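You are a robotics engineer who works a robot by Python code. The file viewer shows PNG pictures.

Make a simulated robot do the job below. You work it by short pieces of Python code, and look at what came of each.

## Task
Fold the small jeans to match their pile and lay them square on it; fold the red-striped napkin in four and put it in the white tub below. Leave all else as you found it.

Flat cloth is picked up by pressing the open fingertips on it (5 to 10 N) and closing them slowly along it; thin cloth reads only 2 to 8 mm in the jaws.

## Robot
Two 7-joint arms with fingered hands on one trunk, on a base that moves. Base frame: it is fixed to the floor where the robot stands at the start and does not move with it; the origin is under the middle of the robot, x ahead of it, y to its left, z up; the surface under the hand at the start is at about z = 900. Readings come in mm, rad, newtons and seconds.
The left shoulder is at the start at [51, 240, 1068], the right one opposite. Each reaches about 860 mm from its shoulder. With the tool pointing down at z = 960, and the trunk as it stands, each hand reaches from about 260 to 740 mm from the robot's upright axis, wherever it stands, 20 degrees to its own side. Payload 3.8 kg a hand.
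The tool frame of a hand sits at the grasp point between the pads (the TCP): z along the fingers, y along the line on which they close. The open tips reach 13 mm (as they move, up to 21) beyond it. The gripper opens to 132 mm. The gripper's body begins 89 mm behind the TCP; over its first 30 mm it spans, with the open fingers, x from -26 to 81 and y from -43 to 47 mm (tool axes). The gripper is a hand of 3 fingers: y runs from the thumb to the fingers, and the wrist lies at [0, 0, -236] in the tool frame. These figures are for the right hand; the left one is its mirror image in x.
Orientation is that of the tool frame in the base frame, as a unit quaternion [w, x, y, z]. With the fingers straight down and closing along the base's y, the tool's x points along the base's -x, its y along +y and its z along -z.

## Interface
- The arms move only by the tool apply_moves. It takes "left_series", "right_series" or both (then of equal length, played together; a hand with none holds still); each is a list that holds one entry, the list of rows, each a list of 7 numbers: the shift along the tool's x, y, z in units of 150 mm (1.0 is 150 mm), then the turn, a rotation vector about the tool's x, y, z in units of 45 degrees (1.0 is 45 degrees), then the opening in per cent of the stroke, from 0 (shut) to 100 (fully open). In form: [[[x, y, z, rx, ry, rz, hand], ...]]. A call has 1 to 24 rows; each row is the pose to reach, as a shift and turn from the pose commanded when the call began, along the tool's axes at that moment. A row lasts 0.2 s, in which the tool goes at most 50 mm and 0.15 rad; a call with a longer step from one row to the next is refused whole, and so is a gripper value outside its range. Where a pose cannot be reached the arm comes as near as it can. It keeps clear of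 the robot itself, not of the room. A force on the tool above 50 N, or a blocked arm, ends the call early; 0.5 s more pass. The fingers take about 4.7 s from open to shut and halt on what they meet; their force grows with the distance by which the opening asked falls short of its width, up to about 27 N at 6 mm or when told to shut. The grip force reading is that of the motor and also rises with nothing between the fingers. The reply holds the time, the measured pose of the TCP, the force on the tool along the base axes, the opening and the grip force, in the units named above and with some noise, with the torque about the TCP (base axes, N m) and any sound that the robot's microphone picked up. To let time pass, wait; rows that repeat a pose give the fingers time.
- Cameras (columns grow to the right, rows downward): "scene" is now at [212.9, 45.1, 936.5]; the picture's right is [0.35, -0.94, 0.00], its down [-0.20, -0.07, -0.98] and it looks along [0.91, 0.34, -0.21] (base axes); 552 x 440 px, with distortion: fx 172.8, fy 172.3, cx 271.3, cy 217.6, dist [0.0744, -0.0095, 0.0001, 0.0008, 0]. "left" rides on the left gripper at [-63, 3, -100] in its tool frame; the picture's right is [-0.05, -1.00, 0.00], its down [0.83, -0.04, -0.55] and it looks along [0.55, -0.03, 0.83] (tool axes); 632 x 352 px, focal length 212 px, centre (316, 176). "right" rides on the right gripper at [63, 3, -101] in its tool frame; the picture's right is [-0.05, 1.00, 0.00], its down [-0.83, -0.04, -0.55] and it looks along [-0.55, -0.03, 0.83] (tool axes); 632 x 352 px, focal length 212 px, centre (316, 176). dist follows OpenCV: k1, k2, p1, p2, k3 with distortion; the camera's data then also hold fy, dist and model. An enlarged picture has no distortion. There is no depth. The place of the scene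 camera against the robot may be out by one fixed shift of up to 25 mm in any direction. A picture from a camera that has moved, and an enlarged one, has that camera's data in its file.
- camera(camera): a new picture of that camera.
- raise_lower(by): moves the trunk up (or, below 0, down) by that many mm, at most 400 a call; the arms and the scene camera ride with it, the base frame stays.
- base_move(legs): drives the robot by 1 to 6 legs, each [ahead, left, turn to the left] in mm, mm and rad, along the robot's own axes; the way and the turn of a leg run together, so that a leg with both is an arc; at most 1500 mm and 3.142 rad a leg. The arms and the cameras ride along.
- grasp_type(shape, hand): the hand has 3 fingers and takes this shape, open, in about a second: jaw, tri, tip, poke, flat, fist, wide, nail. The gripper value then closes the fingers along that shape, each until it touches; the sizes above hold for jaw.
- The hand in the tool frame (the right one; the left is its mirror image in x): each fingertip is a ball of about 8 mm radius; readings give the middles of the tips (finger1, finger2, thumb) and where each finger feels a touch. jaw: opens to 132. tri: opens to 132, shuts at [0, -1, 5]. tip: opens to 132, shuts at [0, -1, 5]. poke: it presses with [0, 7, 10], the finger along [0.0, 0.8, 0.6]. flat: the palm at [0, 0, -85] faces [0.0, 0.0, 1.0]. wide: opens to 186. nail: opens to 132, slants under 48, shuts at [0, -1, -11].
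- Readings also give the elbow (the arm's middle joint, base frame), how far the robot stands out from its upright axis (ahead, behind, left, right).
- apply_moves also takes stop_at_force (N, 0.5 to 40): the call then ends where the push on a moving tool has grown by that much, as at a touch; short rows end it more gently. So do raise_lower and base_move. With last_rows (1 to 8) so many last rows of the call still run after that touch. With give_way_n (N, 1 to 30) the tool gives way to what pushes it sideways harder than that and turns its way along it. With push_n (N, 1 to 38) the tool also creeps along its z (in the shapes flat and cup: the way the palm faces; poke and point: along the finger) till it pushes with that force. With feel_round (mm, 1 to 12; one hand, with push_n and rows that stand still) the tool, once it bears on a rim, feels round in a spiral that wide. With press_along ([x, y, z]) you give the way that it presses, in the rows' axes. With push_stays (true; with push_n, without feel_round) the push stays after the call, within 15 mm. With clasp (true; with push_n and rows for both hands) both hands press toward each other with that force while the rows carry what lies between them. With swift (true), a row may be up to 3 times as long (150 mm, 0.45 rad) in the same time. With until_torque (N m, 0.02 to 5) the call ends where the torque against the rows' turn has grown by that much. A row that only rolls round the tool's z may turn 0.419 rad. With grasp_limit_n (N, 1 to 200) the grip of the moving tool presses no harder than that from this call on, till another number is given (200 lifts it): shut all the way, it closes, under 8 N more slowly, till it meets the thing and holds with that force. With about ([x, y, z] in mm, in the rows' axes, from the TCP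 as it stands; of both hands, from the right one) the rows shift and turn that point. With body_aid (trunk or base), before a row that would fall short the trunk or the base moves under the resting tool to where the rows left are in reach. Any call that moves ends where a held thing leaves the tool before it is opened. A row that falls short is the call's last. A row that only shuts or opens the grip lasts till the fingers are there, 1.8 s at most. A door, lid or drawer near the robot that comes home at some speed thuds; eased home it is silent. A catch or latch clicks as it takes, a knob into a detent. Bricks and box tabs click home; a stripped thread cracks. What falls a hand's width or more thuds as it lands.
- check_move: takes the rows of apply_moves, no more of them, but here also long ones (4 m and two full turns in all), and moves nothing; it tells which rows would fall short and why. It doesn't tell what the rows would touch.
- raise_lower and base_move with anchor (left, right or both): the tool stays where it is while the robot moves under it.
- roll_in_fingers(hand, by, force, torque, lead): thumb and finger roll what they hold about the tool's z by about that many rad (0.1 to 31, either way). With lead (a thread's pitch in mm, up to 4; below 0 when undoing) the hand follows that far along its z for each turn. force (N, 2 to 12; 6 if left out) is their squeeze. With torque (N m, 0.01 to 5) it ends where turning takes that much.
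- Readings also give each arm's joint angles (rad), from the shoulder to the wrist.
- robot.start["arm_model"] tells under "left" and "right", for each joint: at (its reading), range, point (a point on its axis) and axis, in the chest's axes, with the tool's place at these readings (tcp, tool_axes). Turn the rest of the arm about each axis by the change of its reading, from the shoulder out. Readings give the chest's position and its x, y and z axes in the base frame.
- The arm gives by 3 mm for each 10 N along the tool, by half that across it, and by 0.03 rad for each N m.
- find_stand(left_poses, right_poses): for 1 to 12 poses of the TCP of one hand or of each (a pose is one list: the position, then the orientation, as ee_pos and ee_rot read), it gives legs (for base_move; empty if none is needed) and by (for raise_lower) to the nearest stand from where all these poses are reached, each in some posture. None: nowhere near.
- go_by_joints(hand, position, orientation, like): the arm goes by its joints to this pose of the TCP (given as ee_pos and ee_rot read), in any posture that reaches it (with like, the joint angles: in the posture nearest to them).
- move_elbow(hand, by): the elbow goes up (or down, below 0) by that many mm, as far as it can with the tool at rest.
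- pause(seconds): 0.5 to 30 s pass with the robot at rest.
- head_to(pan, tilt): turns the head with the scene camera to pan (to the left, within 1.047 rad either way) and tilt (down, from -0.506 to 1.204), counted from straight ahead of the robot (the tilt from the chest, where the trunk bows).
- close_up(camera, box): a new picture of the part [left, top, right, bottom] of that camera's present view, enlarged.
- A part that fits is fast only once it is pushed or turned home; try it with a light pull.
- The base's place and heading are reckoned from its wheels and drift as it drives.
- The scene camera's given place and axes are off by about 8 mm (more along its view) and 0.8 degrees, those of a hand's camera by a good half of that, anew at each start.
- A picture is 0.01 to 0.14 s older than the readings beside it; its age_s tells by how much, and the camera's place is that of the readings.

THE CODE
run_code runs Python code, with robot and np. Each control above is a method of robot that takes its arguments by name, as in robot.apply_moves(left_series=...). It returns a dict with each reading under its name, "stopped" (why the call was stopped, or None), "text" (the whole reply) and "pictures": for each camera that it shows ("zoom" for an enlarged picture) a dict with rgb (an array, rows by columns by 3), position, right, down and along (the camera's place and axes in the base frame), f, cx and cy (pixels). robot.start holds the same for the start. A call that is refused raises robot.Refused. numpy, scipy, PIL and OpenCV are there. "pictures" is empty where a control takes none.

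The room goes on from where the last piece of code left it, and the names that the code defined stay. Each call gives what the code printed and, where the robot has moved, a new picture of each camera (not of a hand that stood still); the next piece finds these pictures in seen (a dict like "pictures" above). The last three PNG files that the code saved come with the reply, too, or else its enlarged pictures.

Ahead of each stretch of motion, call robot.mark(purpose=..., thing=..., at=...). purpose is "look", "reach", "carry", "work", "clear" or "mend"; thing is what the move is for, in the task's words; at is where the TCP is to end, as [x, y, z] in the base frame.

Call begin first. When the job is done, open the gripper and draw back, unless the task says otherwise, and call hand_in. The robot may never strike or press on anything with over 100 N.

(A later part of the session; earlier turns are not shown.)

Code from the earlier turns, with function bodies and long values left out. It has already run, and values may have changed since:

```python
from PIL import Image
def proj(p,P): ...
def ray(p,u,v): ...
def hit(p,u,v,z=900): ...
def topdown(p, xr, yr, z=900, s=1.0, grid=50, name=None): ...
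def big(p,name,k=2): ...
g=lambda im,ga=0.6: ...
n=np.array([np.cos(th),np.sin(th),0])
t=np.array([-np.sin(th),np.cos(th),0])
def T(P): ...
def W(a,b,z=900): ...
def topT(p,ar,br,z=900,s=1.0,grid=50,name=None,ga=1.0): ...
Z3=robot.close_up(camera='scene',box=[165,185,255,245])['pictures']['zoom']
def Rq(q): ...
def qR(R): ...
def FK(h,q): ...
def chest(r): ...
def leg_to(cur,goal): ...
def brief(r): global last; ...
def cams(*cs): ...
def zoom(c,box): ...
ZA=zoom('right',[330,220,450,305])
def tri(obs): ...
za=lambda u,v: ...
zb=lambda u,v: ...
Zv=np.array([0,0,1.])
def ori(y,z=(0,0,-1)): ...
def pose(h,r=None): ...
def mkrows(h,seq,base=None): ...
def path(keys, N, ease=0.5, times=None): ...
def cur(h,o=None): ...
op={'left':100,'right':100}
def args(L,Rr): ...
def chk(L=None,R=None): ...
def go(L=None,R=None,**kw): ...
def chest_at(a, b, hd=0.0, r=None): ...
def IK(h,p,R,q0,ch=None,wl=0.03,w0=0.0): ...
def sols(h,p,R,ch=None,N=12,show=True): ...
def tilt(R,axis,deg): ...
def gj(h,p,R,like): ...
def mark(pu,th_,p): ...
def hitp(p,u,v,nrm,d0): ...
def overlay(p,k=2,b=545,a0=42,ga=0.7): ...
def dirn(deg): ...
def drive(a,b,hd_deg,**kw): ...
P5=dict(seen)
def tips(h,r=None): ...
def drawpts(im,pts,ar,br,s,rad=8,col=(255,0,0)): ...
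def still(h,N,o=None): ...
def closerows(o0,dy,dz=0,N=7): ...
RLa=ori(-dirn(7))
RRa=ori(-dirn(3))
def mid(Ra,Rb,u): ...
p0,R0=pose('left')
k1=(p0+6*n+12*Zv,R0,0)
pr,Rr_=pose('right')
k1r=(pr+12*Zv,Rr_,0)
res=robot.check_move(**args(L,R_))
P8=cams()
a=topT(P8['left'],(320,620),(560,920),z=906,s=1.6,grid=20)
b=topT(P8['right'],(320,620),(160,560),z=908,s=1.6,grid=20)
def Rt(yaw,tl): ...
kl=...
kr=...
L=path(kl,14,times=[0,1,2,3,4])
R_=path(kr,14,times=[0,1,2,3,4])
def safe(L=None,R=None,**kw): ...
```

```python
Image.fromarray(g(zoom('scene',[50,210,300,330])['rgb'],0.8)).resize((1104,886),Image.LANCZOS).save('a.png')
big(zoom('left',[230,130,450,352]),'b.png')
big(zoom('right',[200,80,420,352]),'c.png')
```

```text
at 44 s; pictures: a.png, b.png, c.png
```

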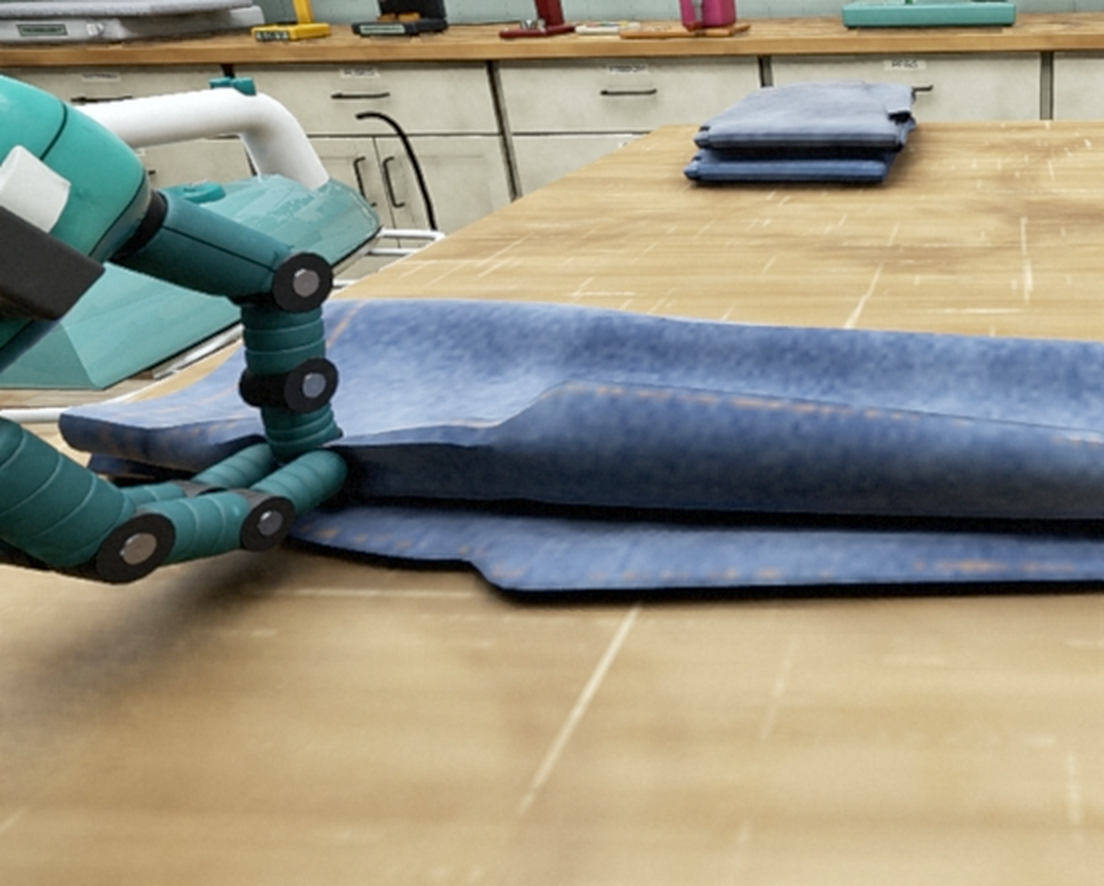

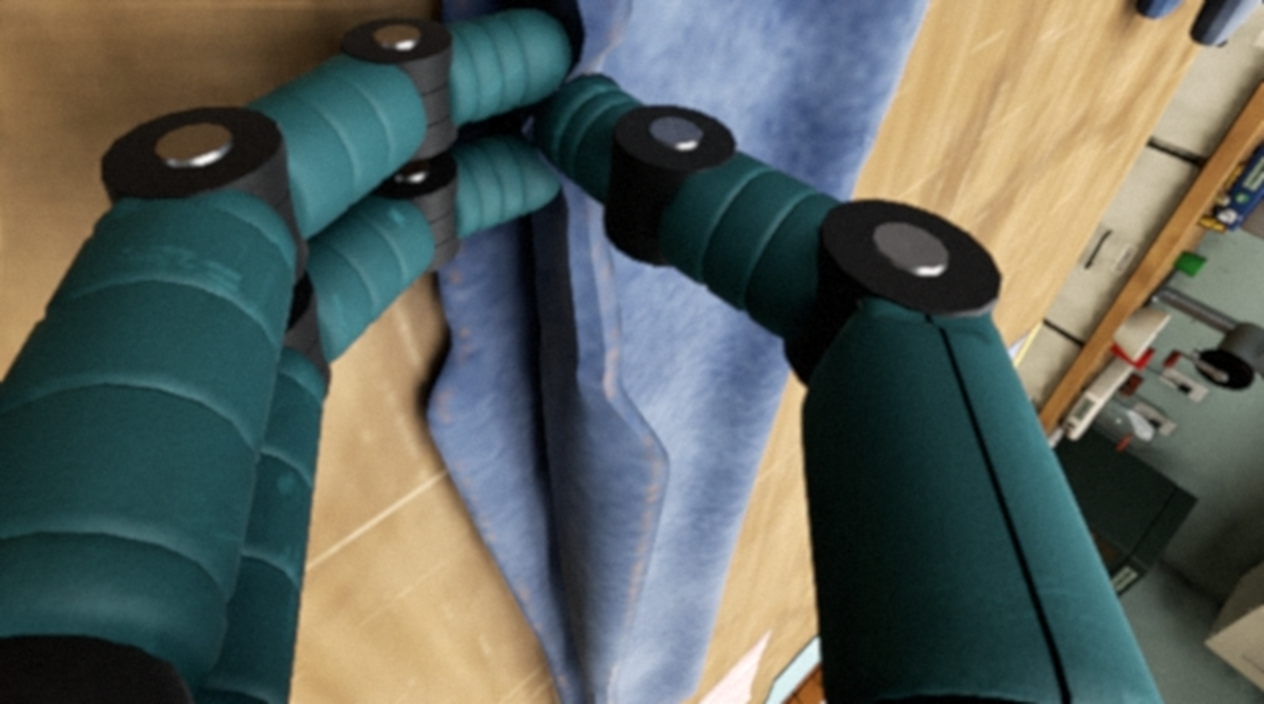

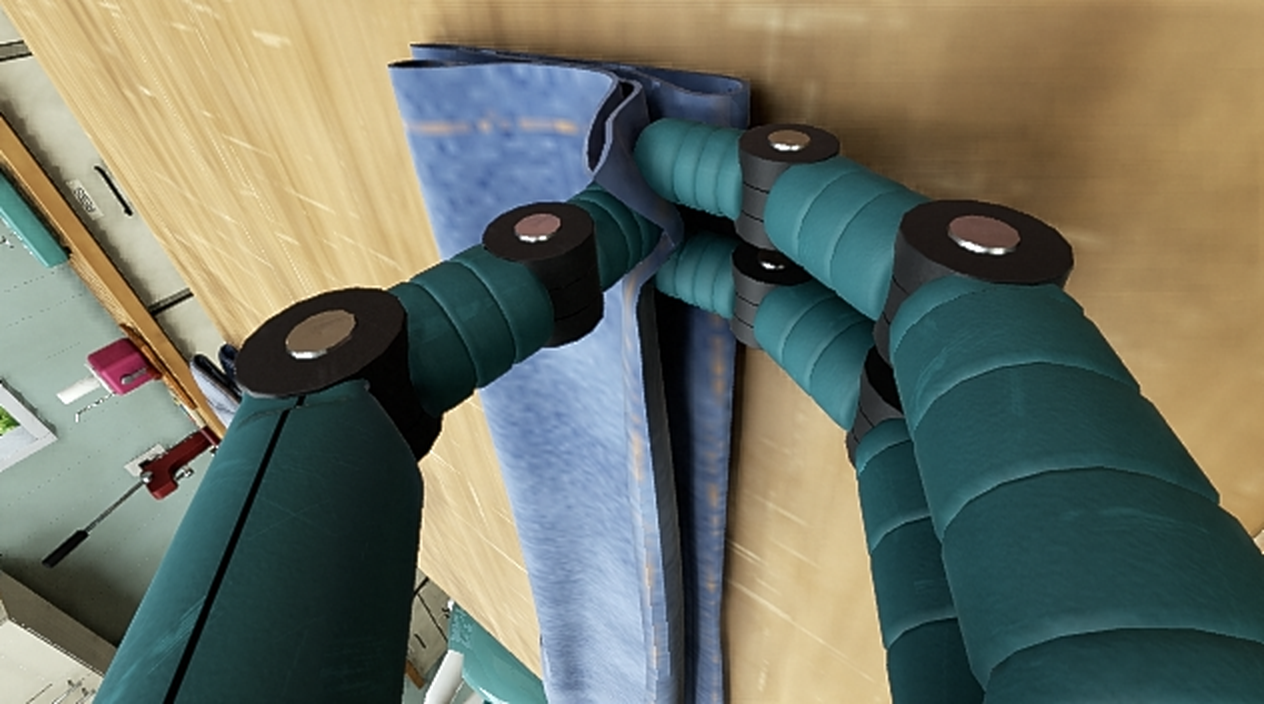

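```python
mark("clear","small jeans",W(360,243,965))
pl_,Rl_=pose('left'); pr_,Rr_=pose('right')
def rel(p,R,sg):
    return [(p,R,0),(p+sg*3*t-2*n+1*Zv,R,6),(p+sg*3*t-6*n+6*Zv,R,18),(p+sg*3*t-30*n+12*Zv,R,24),(p+sg*3*t-48*n+40*Zv,R,28)]
L=path(rel(pl_,Rl_,-1),10,ease=0,times=[0,2,5,8,10]); R_=path(rel(pr_,Rr_,1),10,ease=0,times=[0,2,5,8,10])
r=safe(L,R_)
if r:
    mark("reach","small jeans",W(430,260,1060))
    L=path([cur('left'),(W(385,775,1030),mid(Rl_,ori(-t),.45),30),(W(440,800,1075),ori(-t),32)],16,ease=0.3); R_=path([cur('right'),(W(385,248,1030),mid(Rr_,ori(t),.45),30),(W(440,270,1075),ori(t),32)],16,ease=0.3)
    r=safe(L,R_)
P9=cams()
a=topT(P9['left'],(320,620),(560,920),z=912,s=1.6,grid=20); b=topT(P9['right'],(320,620),(160,560),z=912,s=1.6,grid=20)
Image.fromarray(np.hstack([a,b])).save('a.png')
Image.fromarray(g(zoom('scene',[50,180,552,380])['rgb'],0.8)).resize((1104,886),Image.LANCZOS).save('b.png')
```

```text
NOT MOVED right hand would fall short: row 9, 10 (row 9: joint 3, 4 at its end (1 is at the shoulder); short by 7.0 mm and 0.017 rad; another posture of the arm reaches the last pose; with body_aid the robot looks for a place from which the rows are in reach)
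left fingertips at the last pose, as now bent (base frame): [[48.0, 856.0, 963.0], [54.0, 833.0, 963.0], [58.0, 846.0, 970.0]]
right fingertips at the last pose, as now bent (base frame): [[246.0, 348.0, 961.0], [237.0, 370.0, 962.0], [249.0, 362.0, 970.0]]
at 44 s; pictures: scene, a.png, b.png
```

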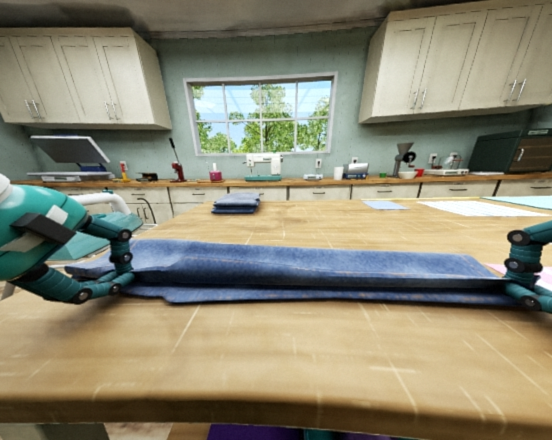

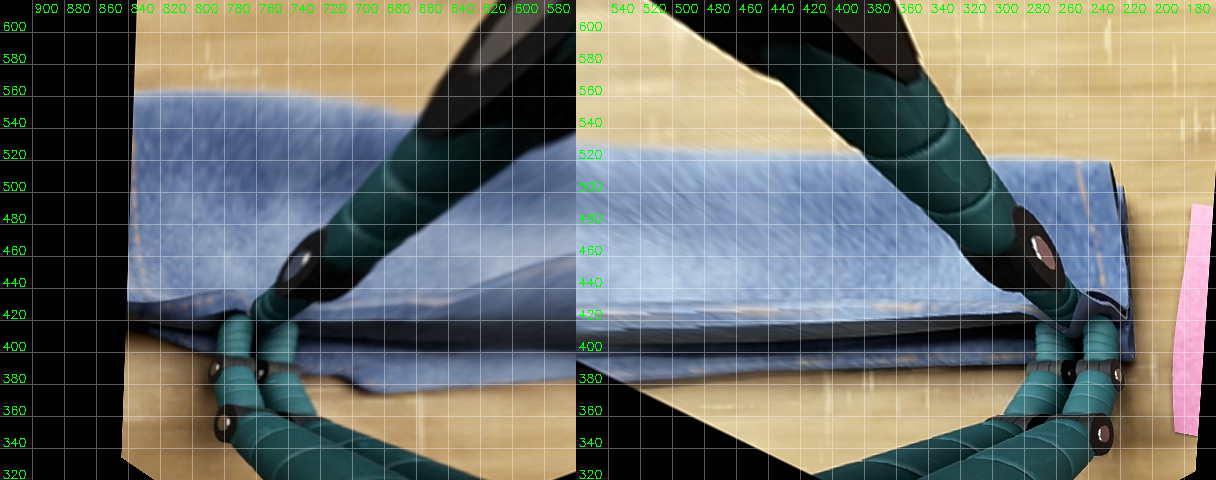

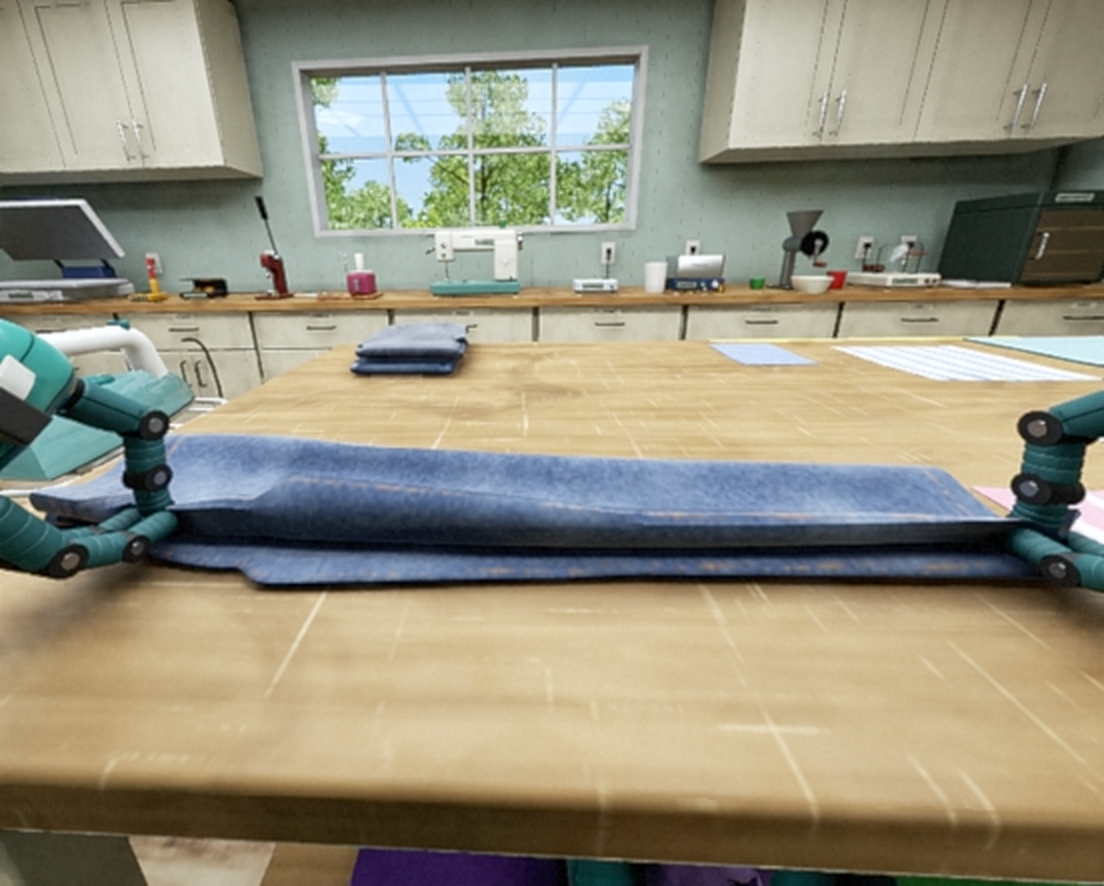

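```python
def rel(p,R,sg):
    return [(p,R,0),(p+sg*3*t-2*n+1*Zv,R,6),(p+sg*3*t-6*n+6*Zv,R,18),(p+sg*3*t-28*n+14*Zv,tilt(R,t,5),24),(p+sg*3*t-42*n+42*Zv,tilt(R,t,14),28)]
L=path(rel(pl_,Rl_,-1),10,ease=0,times=[0,2,5,8,10]); R_=path(rel(pr_,Rr_,1),10,ease=0,times=[0,2,5,8,10])
mark("clear","small jeans",R_[-1][0])
r=safe(L,R_)
if r:
    mark("reach","small jeans",W(440,270,1075))
    L=path([cur('left'),(W(385,775,1030),mid(pose('left')[1],ori(-t),.45),30),(W(440,800,1075),ori(-t),32)],16,ease=0.3); R_=path([cur('right'),(W(385,248,1030),mid(pose('right')[1],ori(t),.45),30),(W(440,270,1075),ori(t),32)],16,ease=0.3)
    r=safe(L,R_)
P9=cams()
a=topT(P9['left'],(320,620),(560,920),z=912,s=1.6,grid=20); b=topT(P9['right'],(320,620),(160,560),z=912,s=1.6,grid=20)
Image.fromarray(np.hstack([a,b])).save('a.png')
Image.fromarray(g(zoom('scene',[50,180,552,380])['rgb'],0.8)).resize((1104,886),Image.LANCZOS).save('b.png')
```

```text
t=46.5 stopped=None base=[-223.5, 470.6, 0.444] T[-34. 520.] trunk=[-481.0, 0.0] out=[460.0, 280.0, 560.0, 610.0]
 left: T[367.  765.4 970.1] F[0.0, 0.1, 0.5] w=36.7 gf=0.0 q=[1.812, 1.415, -1.761, 2.295, -1.813, 0.99, 1.145]
 right: T[365.3 243.6 969.2] F[-0.2, 0.1, 0.1] w=35.1 gf=0.0 q=[1.714, 1.67, -1.716, 2.416, -1.874, 1.073, 1.243]
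 left joints allow a turn about the tool's z of: [4.189, -1.92] | right joints allow a turn about the tool's z of: [1.745, -4.189]
t=50.1 stopped=None base=[-223.4, 470.6, 0.444] T[-33. 520.] trunk=[-481.0, 0.0] out=[540.0, 280.0, 500.0, 540.0]
 left: T[ 440.9  799.6 1075.4] F[-0.1, -0.3, -0.1] w=41.3 gf=0.0 q=[1.986, 1.173, -1.716, 1.574, -1.154, 1.457, 2.232]
 right: T[ 440.5  270.3 1074.7] F[-0.3, 0.3, 0.2] w=39.0 gf=0.1 q=[1.93, 1.325, -1.632, 1.733, -1.201, 1.496, 2.389]
 left joints allow a turn about the tool's z of: [5.236, -0.873] | right joints allow a turn about the tool's z of: [0.698, -5.411]
at 50 s; pictures: scene, right, left, a.png, b.png
```

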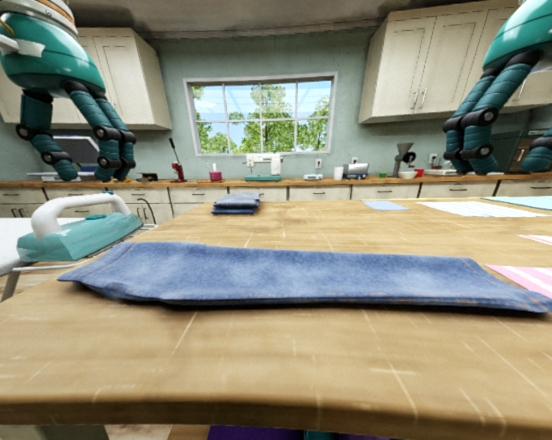

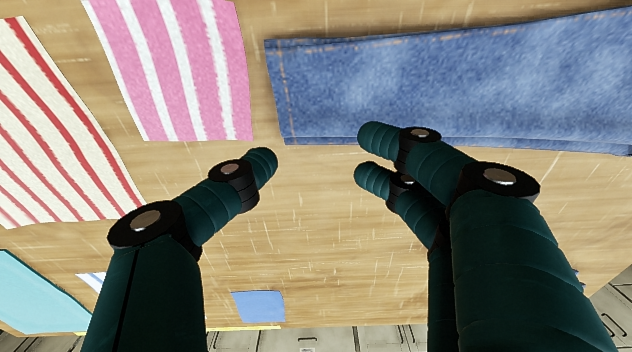

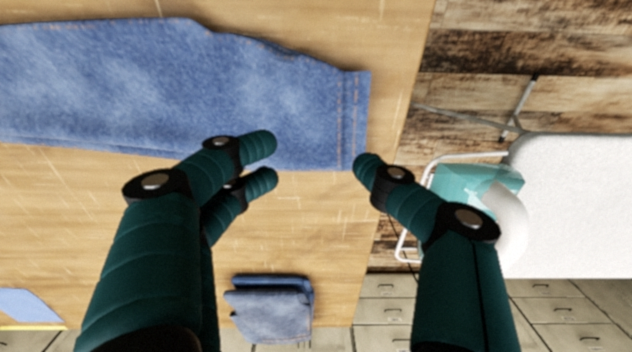

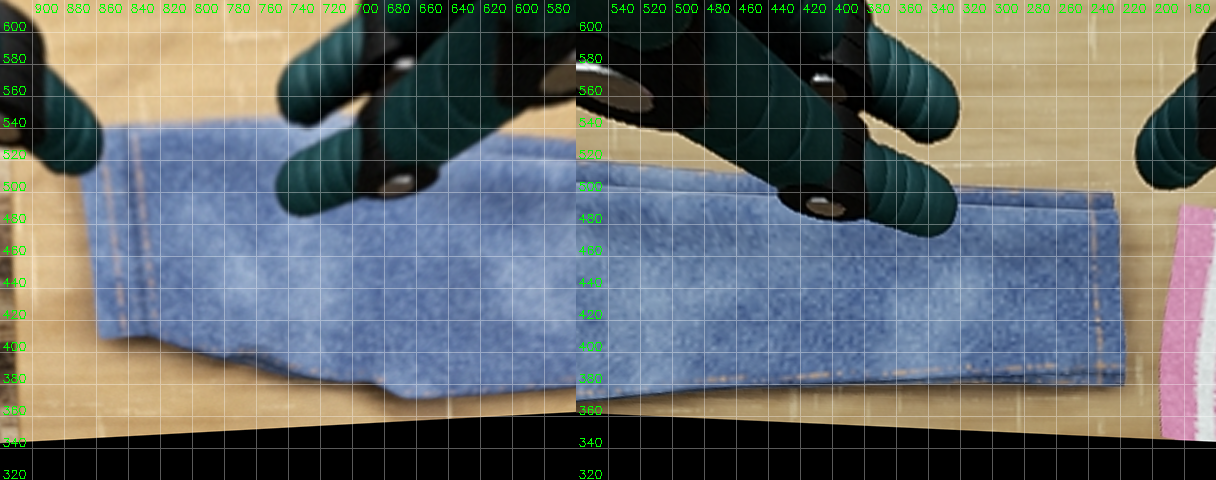

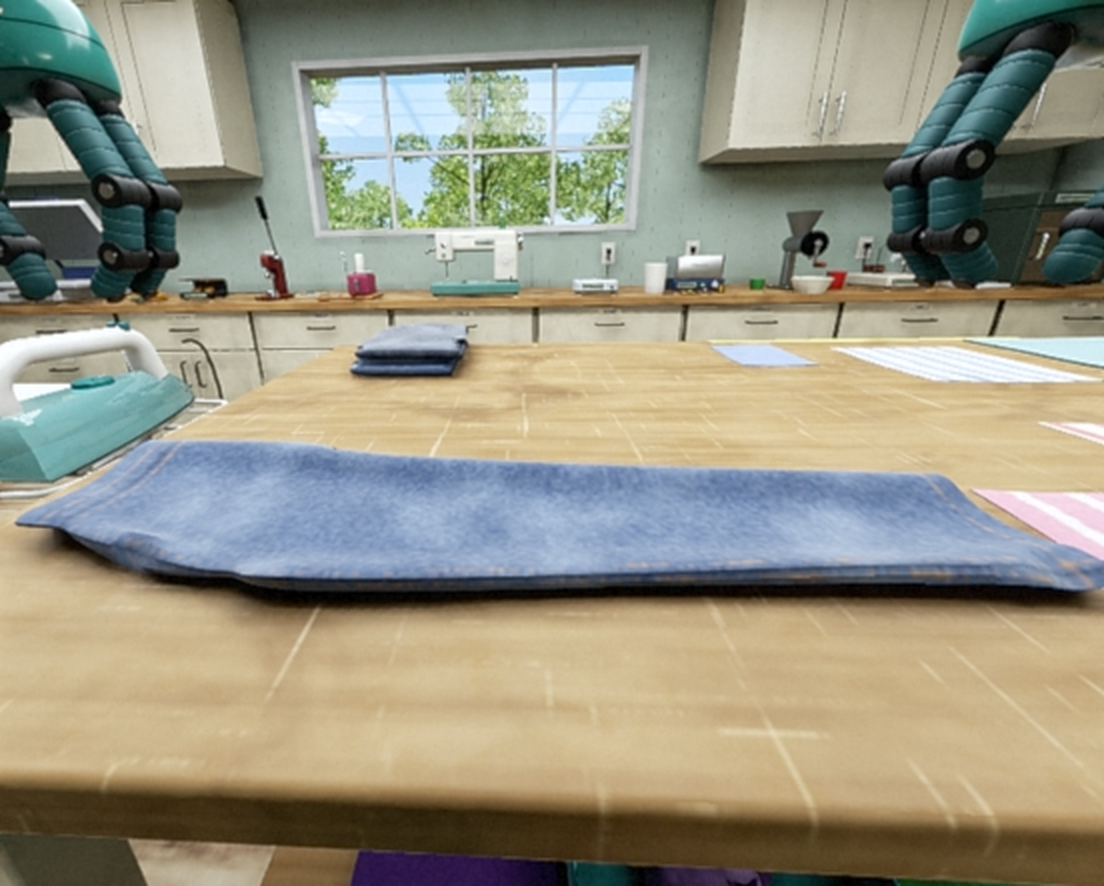

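```python
Image.fromarray(g(zoom('scene',[50,240,200,330])['rgb'],0.7)).resize((1104,886),Image.LANCZOS).save('a.png')
ZD=zoom('left',[210,265,330,350]); im=Image.fromarray(g(ZD['rgb'],0.8)).rotate(180); im.resize((im.width*2,im.height*2),Image.LANCZOS).save('b.png')
ims=[topT(p,(770,1100),(600,860),z=z,s=1.6,grid=20) for p,z in((ZA,948),(P5['left'],948),(ZD,948))]
ims2=[topT(p,(770,1100),(600,860),z=z,s=1.6,grid=20) for p,z in((ZA,908),(P5['left'],908),(ZD,908))]
Image.fromarray(np.vstack([np.hstack(ims),np.hstack(ims2)])).save('c.png')
```

```text
at 50 s; pictures: a.png, b.png, c.png
```

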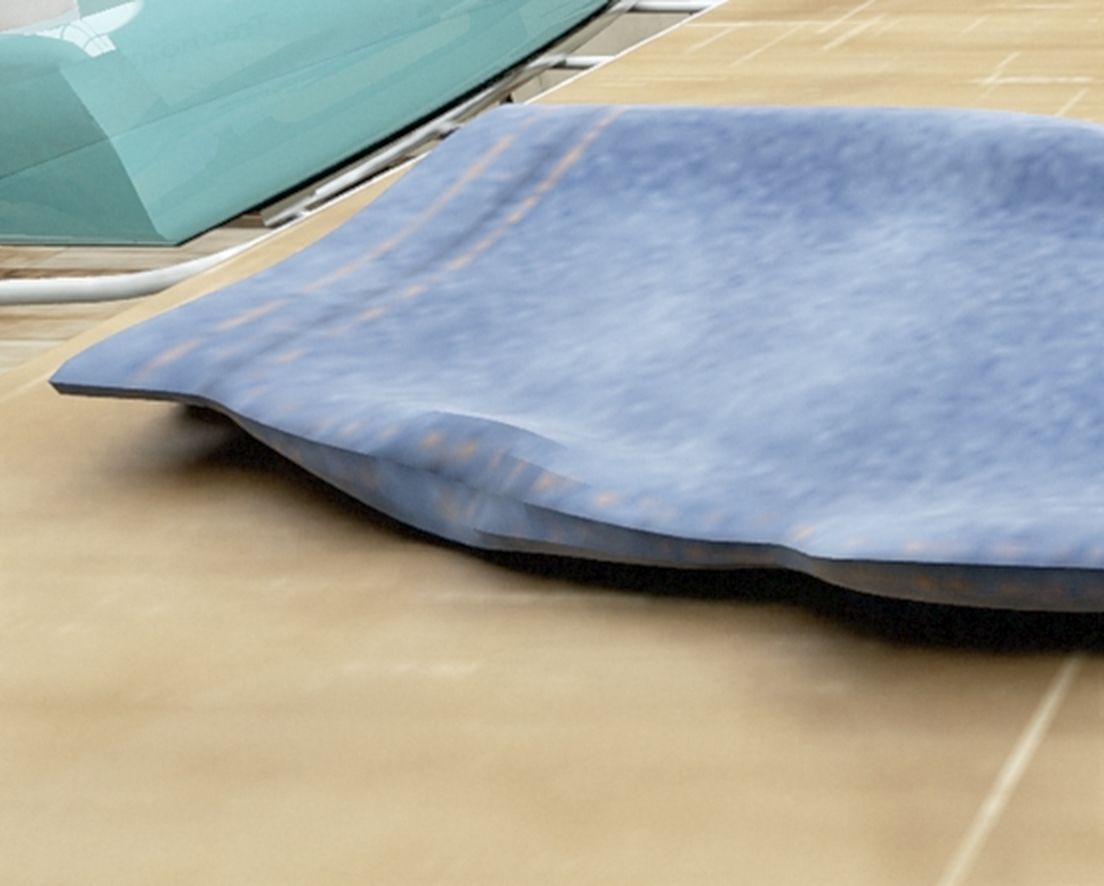

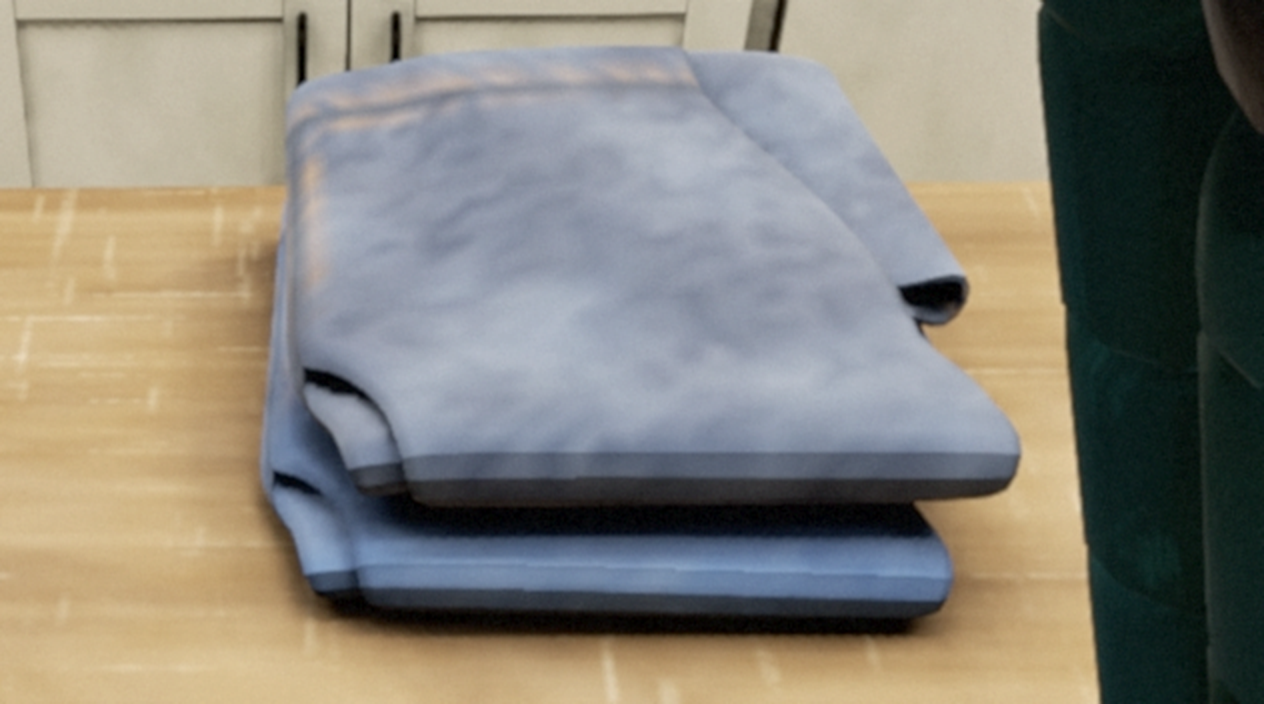

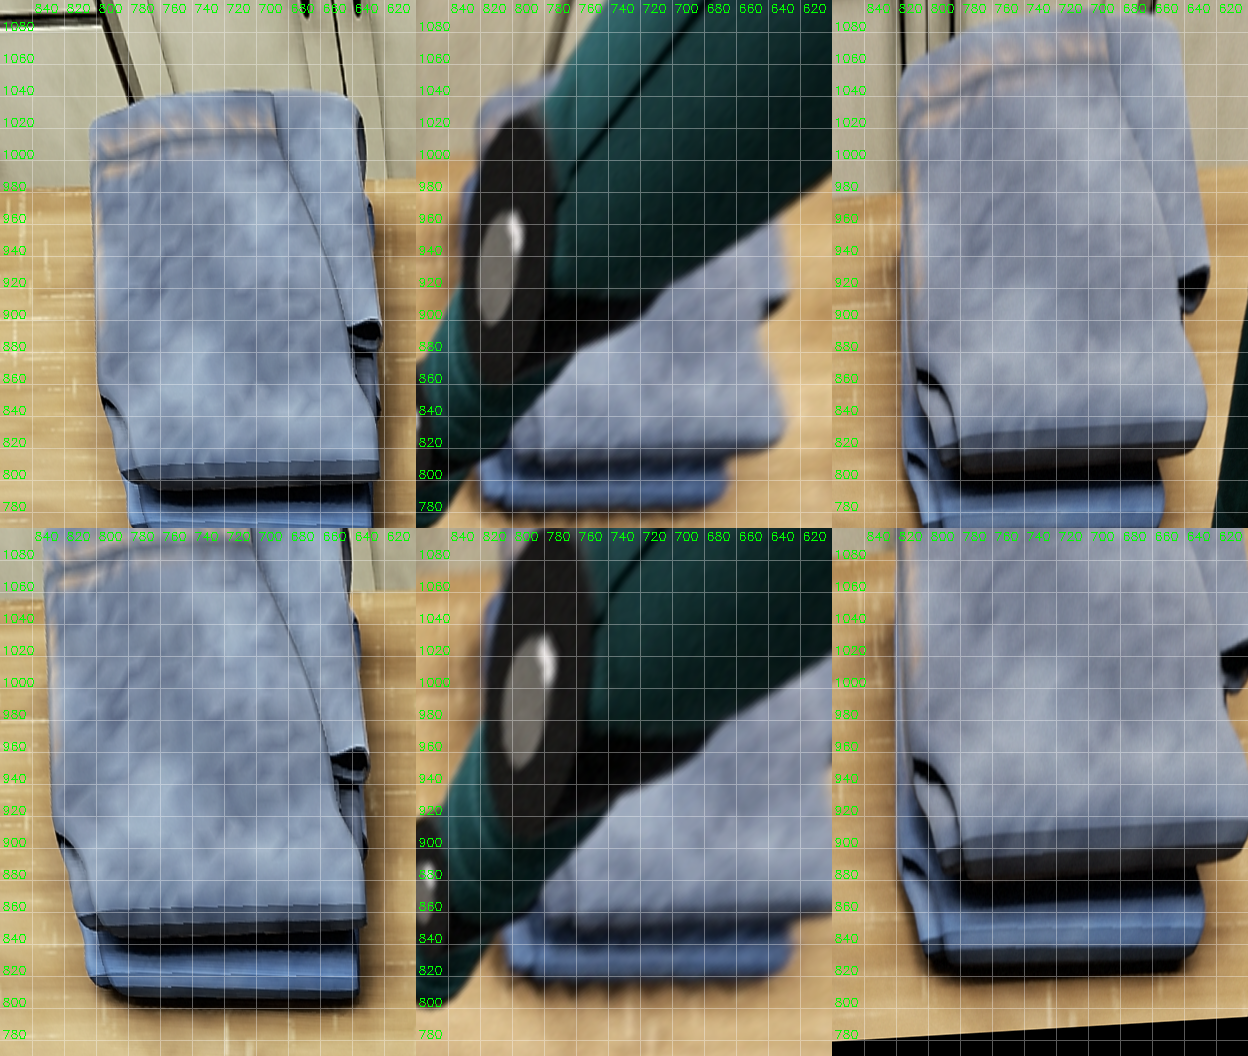

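```python
z3=lambda u,v:(Z3,u/2,v/2); zd=lambda u,v:(ZD,(1264-u)/2,(704-v)/2)
feat={'waist corner':[z3(712,342),zb(708,259),za(788,98),zd(684,49)],
'cuff':[z3(634,413),zb(852,366),za(951,326),zd(967,292)],
'F1 right':[z3(825,375),zb(858,298),za(936,130),None],
'F2 right':[z3(483,458),zb(806,450),za(934,492),zd(1018,462)],
'F2 left':[z3(181,436),zb(188,452),za(403,512),zd(348,472)],
'low F2 right':[z3(447,530),zb(770,550),za(914,578),zd(952,580)],
'low F2 left':[z3(163,496),zb(158,548),za(400,581),zd(307,576)],
'low F1 right':[z3(814,435),zb(859,378),za(944,200),None]}
for k,o in feat.items():
    a,e=tri(o[:2]); b,e2=tri([x for x in o if x]); c,e3=tri(o[1:3])
    print(k,T(a),e,T(b),e2,T(c))
```

```text
waist corner [1043.  696.  945.] [1.2, 1.2] [1047.  695.  949.] [6.5, 3.8, 5.2, 13.1] [1046.  694.  946.]
cuff [911. 629. 936.] [0.7, 0.7] [912. 627. 940.] [5.0, 3.6, 5.0, 12.3] [909. 626. 937.]
F1 right [1062.  645.  929.] [0.1, 0.1] [1054.  640.  929.] [1.0, 3.7, 3.2] [1047.  640.  932.]
F2 right [830. 631. 931.] [0.7, 0.7] [829. 629. 936.] [4.9, 4.1, 4.9, 12.9] [825. 628. 933.]
F2 left [831. 796. 929.] [2.2, 2.2] [832. 796. 931.] [5.0, 0.6, 3.9, 8.9] [825. 794. 933.]
low F2 right [818. 640. 906.] [1.8, 1.8] [819. 638. 910.] [6.2, 3.0, 5.0, 13.4] [812. 637. 910.]
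low F2 left [828. 806. 903.] [2.1, 2.1] [829. 806. 906.] [4.9, 0.7, 3.6, 8.5] [823. 805. 907.]
low F1 right [1050.  644.  901.] [0.1, 0.1] [1047.  641.  903.] [0.6, 3.0, 3.5] [1051.  641.  901.]
at 50 s; pictures: none, as the robot has not moved
```

```python
ax2=2.5
l2=dirn(90+ax2); e2=dirn(ax2)
def Rpt(ydir,tl):
    # y along ydir, z leaning toward ydir by tl degrees (thumb lower if tl>0)
    return ori(ydir,-Zv*np.cos(np.radians(tl))+ydir*np.sin(np.radians(tl)))
Rg=Rpt(l2,9)
G2=W(440,234,0)
mark("reach","small jeans",G2+915*Zv)
r=safe(None,path([cur('right'),(G2+942*Zv,Rg,25)],7))
P10=cams('right')
ar,br=(350,530),(150,330)
b=drawpts(topT(P10['right'],ar,br,z=906,s=4,grid=20),tips('right'),ar,br,4); Image.fromarray(b).save('a.png')
print([T(x) for x in tips('right')])
```

```text
t=52.0 stopped=None base=[-223.5, 470.6, 0.444] T[-34. 520.] trunk=[-481.0, 0.0] out=[540.0, 280.0, 500.0, 580.0]
 left: T[ 440.3  799.6 1075.6] F[-0.3, 0.0, -0.1] w=41.3 gf=0.1 q=[1.993, 1.18, -1.714, 1.585, -1.155, 1.457, 2.234]
 right: T[439.9 233.6 943. ] F[-0.1, -0.1, 0.1] w=33.1 gf=0.0 q=[1.651, 1.408, -1.695, 1.759, -1.241, 1.143, 2.183]
 right joints allow a turn about the tool's z of: [0.873, -5.236]
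[array([427., 258., 942.]), array([450., 259., 942.]), array([441., 208., 935.])]
at 52 s; pictures: scene, right, a.png
```

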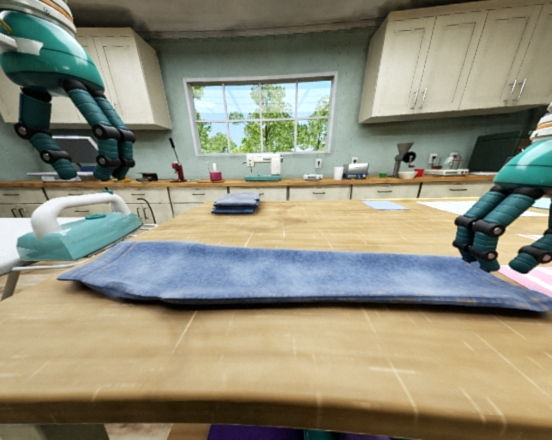

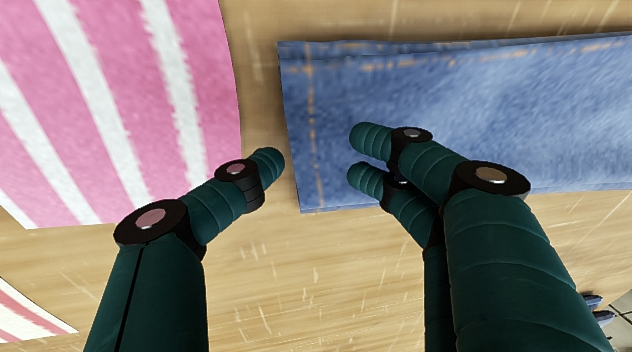

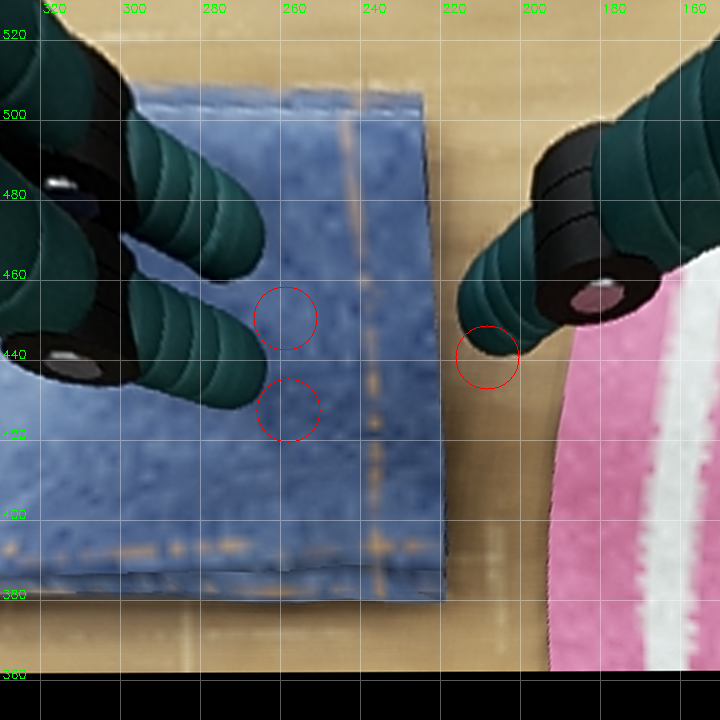

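```python
G2=W(443,232,0)
r=safe(None,path([cur('right'),(G2+922*Zv,Rg,25)],3))
r=robot.apply_moves(right_series=[still('right',6)],push_n=6); brief(r); print([l for l in r['text'].split('\n') if 'touch' in l],[T(x) for x in tips('right')])
za_=zoom('right',[230,90,410,230])['rgb']
if r['right_ft_force'][2]>3:
    mark("work","small jeans",G2+915*Zv)
    r=robot.apply_moves(right_series=[closerows(25,12,2)],push_n=6); op['right']=0; brief(r); print(r['right_fingertips'])
zb_=zoom('right',[230,90,410,230])['rgb']
Image.fromarray(np.hstack([za_,zb_])).save('a.png')
```

```text
t=53.1 stopped=None base=[-223.5, 470.6, 0.444] T[-34. 520.] trunk=[-481.0, 0.0] out=[540.0, 280.0, 500.0, 570.0]
 left: T[ 440.3  799.6 1075.3] F[-0.1, 0.0, 0.1] w=41.3 gf=0.1 q=[1.991, 1.178, -1.714, 1.583, -1.155, 1.457, 2.234]
 right: T[443.2 232.6 921.4] F[-0.2, 0.1, 0.4] w=33.1 gf=0.1 q=[1.607, 1.382, -1.7, 1.73, -1.25, 1.103, 2.155]
 right joints allow a turn about the tool's z of: [0.873, -5.061]
t=54.5 stopped=None base=[-223.5, 470.6, 0.444] T[-34. 520.] trunk=[-481.0, 0.0] out=[540.0, 280.0, 500.0, 570.0]
 left: T[ 440.   800.  1074.7] F[-0.1, 0.0, 0.0] w=41.3 gf=0.1 q=[1.991, 1.178, -1.714, 1.581, -1.155, 1.457, 2.234]
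 right: T[443.7 232.7 917.3] F[-0.7, -1.5, 6.2] w=32.8 gf=0.0 q=[1.6, 1.375, -1.703, 1.73, -1.264, 1.096, 2.166]
 right joints allow a turn about the tool's z of: [0.873, -5.236]
['right_touch: [-, -, [-1.1, -27.4, 14.2]]'] [array([431., 257., 916.]), array([454., 258., 916.]), array([445., 208., 910.])]
t=56.8 stopped=None base=[-223.5, 470.6, 0.444] T[-34. 520.] trunk=[-481.0, 0.0] out=[540.0, 280.0, 500.0, 570.0]
 left: T[ 440.2  799.8 1075.1] F[-0.1, 0.0, 0.1] w=41.3 gf=0.0 q=[1.991, 1.178, -1.714, 1.583, -1.155, 1.457, 2.234]
 right: T[442.5 245.6 914.8] F[0.7, -1.6, 5.9] w=9.0 gf=26.8 q=[1.6, 1.356, -1.7, 1.742, -1.271, 1.084, 2.197]
 right joints allow a turn about the tool's z of: [0.873, -5.236]
[[12.2, 7.2, 3.6], [-11.7, 7.3, 3.2], [0.0, -4.9, 0.4]]
at 57 s; pictures: scene, right, a.png
```

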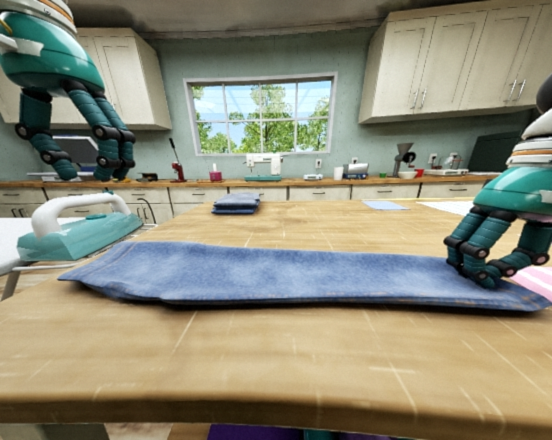

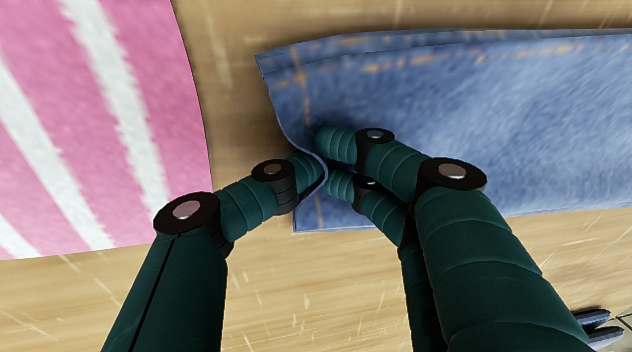

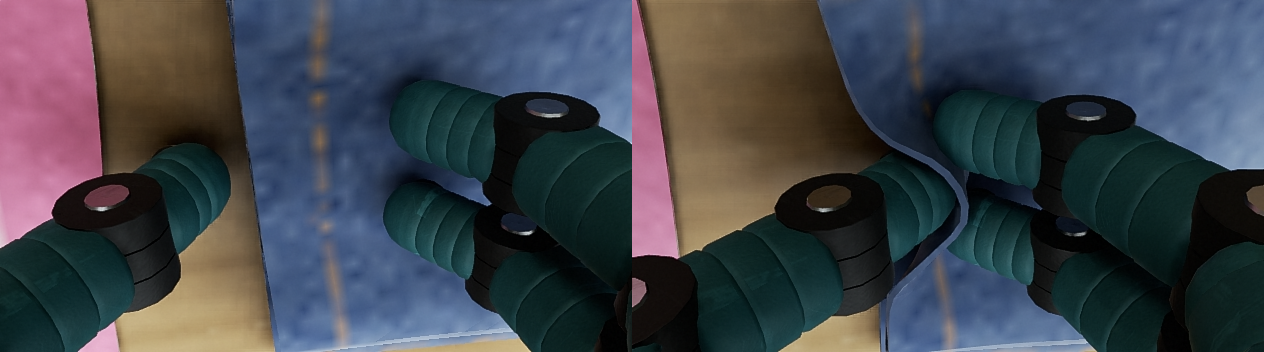

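```python
def onl(b,z,a0=443,b0=245): return W(a0-(b-b0)*np.tan(np.radians(ax2)),b,z)
mark("work","small jeans",onl(540,934))
kr=[cur('right'),(onl(260,965),Rpt(l2,9),0),(onl(310,1015),Rpt(l2,5),0),(onl(390,1036),Rpt(l2,-4),0)]
r=safe(None,path(kr,11,ease=0.4))
Image.fromarray(g(zoom('scene',[280,150,552,340])['rgb'],0.7)).resize((1104,886),Image.LANCZOS).save('a.png')
```

```text
t=59.5 stopped=None base=[-223.5, 470.6, 0.444] T[-34. 520.] trunk=[-481.0, 0.0] out=[540.0, 280.0, 500.0, 460.0]
 left: T[ 440.2  799.7 1075.4] F[0.1, -0.3, 0.0] w=41.3 gf=0.1 q=[1.991, 1.178, -1.714, 1.583, -1.155, 1.457, 2.234]
 right: T[ 437.2  390.5 1033.6] F[0.0, -0.2, -0.3] w=7.8 gf=27.3 q=[1.944, 1.0, -1.648, 1.723, -1.253, 1.429, 2.651]
 right joints allow a turn about the tool's z of: [0.349, -5.585]
at 59 s; pictures: scene, right, a.png
```

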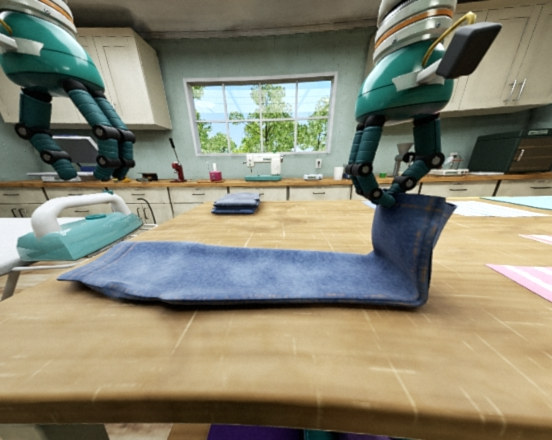

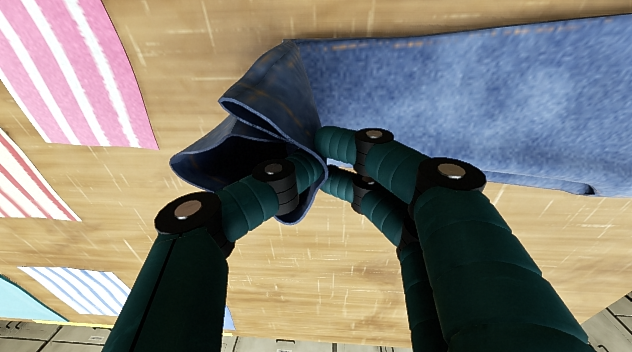

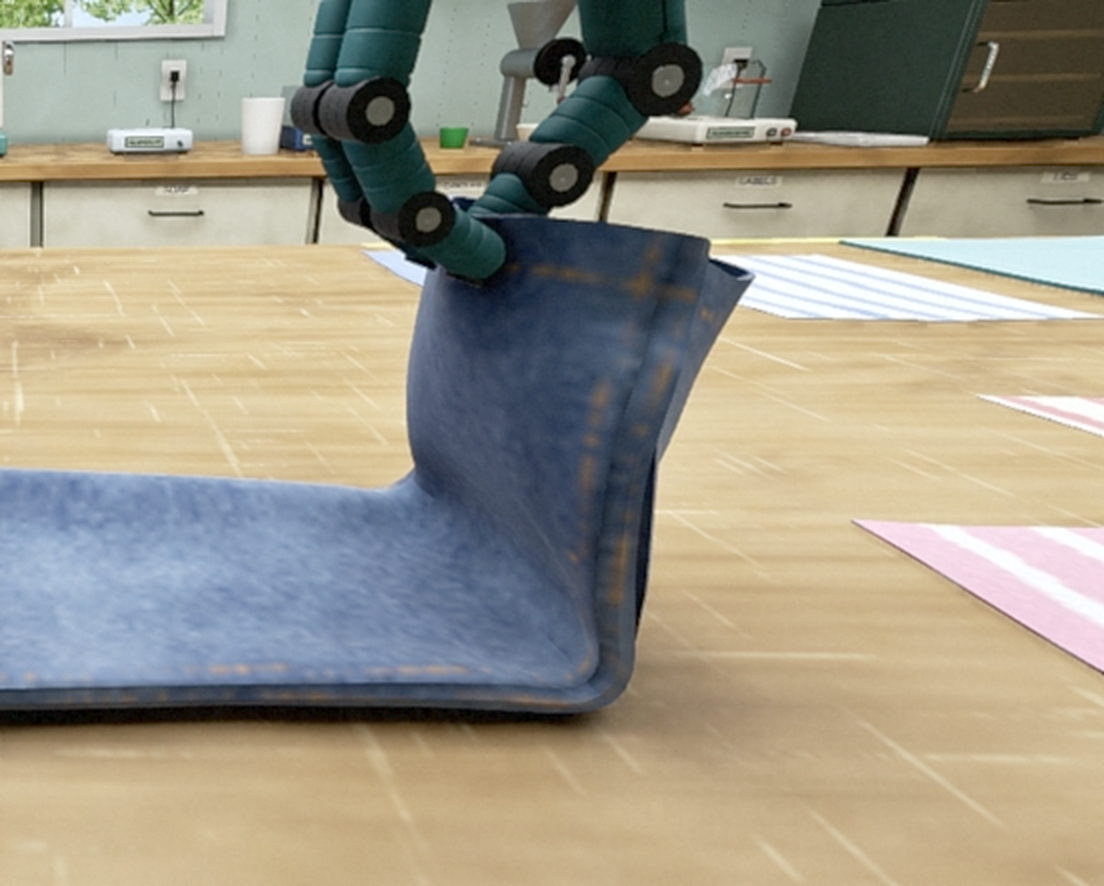

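```python
RLw=Rpt(-l2,9)
GW=W(478,858,0)
for tl in (35,30,25,20):
    kr=[cur('right'),(onl(460,1020),Rpt(l2,-4-(tl-4)*.35),0),(onl(515,980),Rpt(l2,-4-(tl-4)*.7),0),(onl(542,934),Rpt(l2,-tl),0)]
    R_=path(kr,11,ease=0.4); L=path([cur('left'),(GW+1010*Zv,RLw,28)],11)
    res=robot.check_move(**args(L,R_)); print(tl,res['text'].split('\n')[0])
    if 'every row' in res['text']: break
else: raise SystemExit
r=go(L,R_)
P11=cams()
Image.fromarray(g(zoom('scene',[200,170,472,340])['rgb'],0.7)).resize((1104,886),Image.LANCZOS).save('a.png')
_=topT(P11['right'],(340,600),(330,700),z=912,s=3,grid=20,name='b.png')
```

```text
35 every row is in reach
t=62.5 stopped=None base=[-223.5, 470.6, 0.444] T[-34. 520.] trunk=[-481.0, 0.0] out=[580.0, 280.0, 520.0, 320.0]
 left: T[ 478.6  858.3 1010. ] F[0.1, 0.0, 0.2] w=37.1 gf=0.0 q=[1.778, 1.199, -1.689, 1.354, -1.096, 1.333, 1.976]
 right: T[429.8 541.8 933.9] F[-0.1, -0.3, -0.1] w=7.8 gf=27.4 q=[1.909, 0.086, -1.84, 0.97, -1.323, 1.737, 2.759]
 left joints allow a turn about the tool's z of: [5.061, -1.047] | right joints allow a turn about the tool's z of: [0.175, -5.76]
at 62 s; pictures: scene, right, left, a.png, b.png
```

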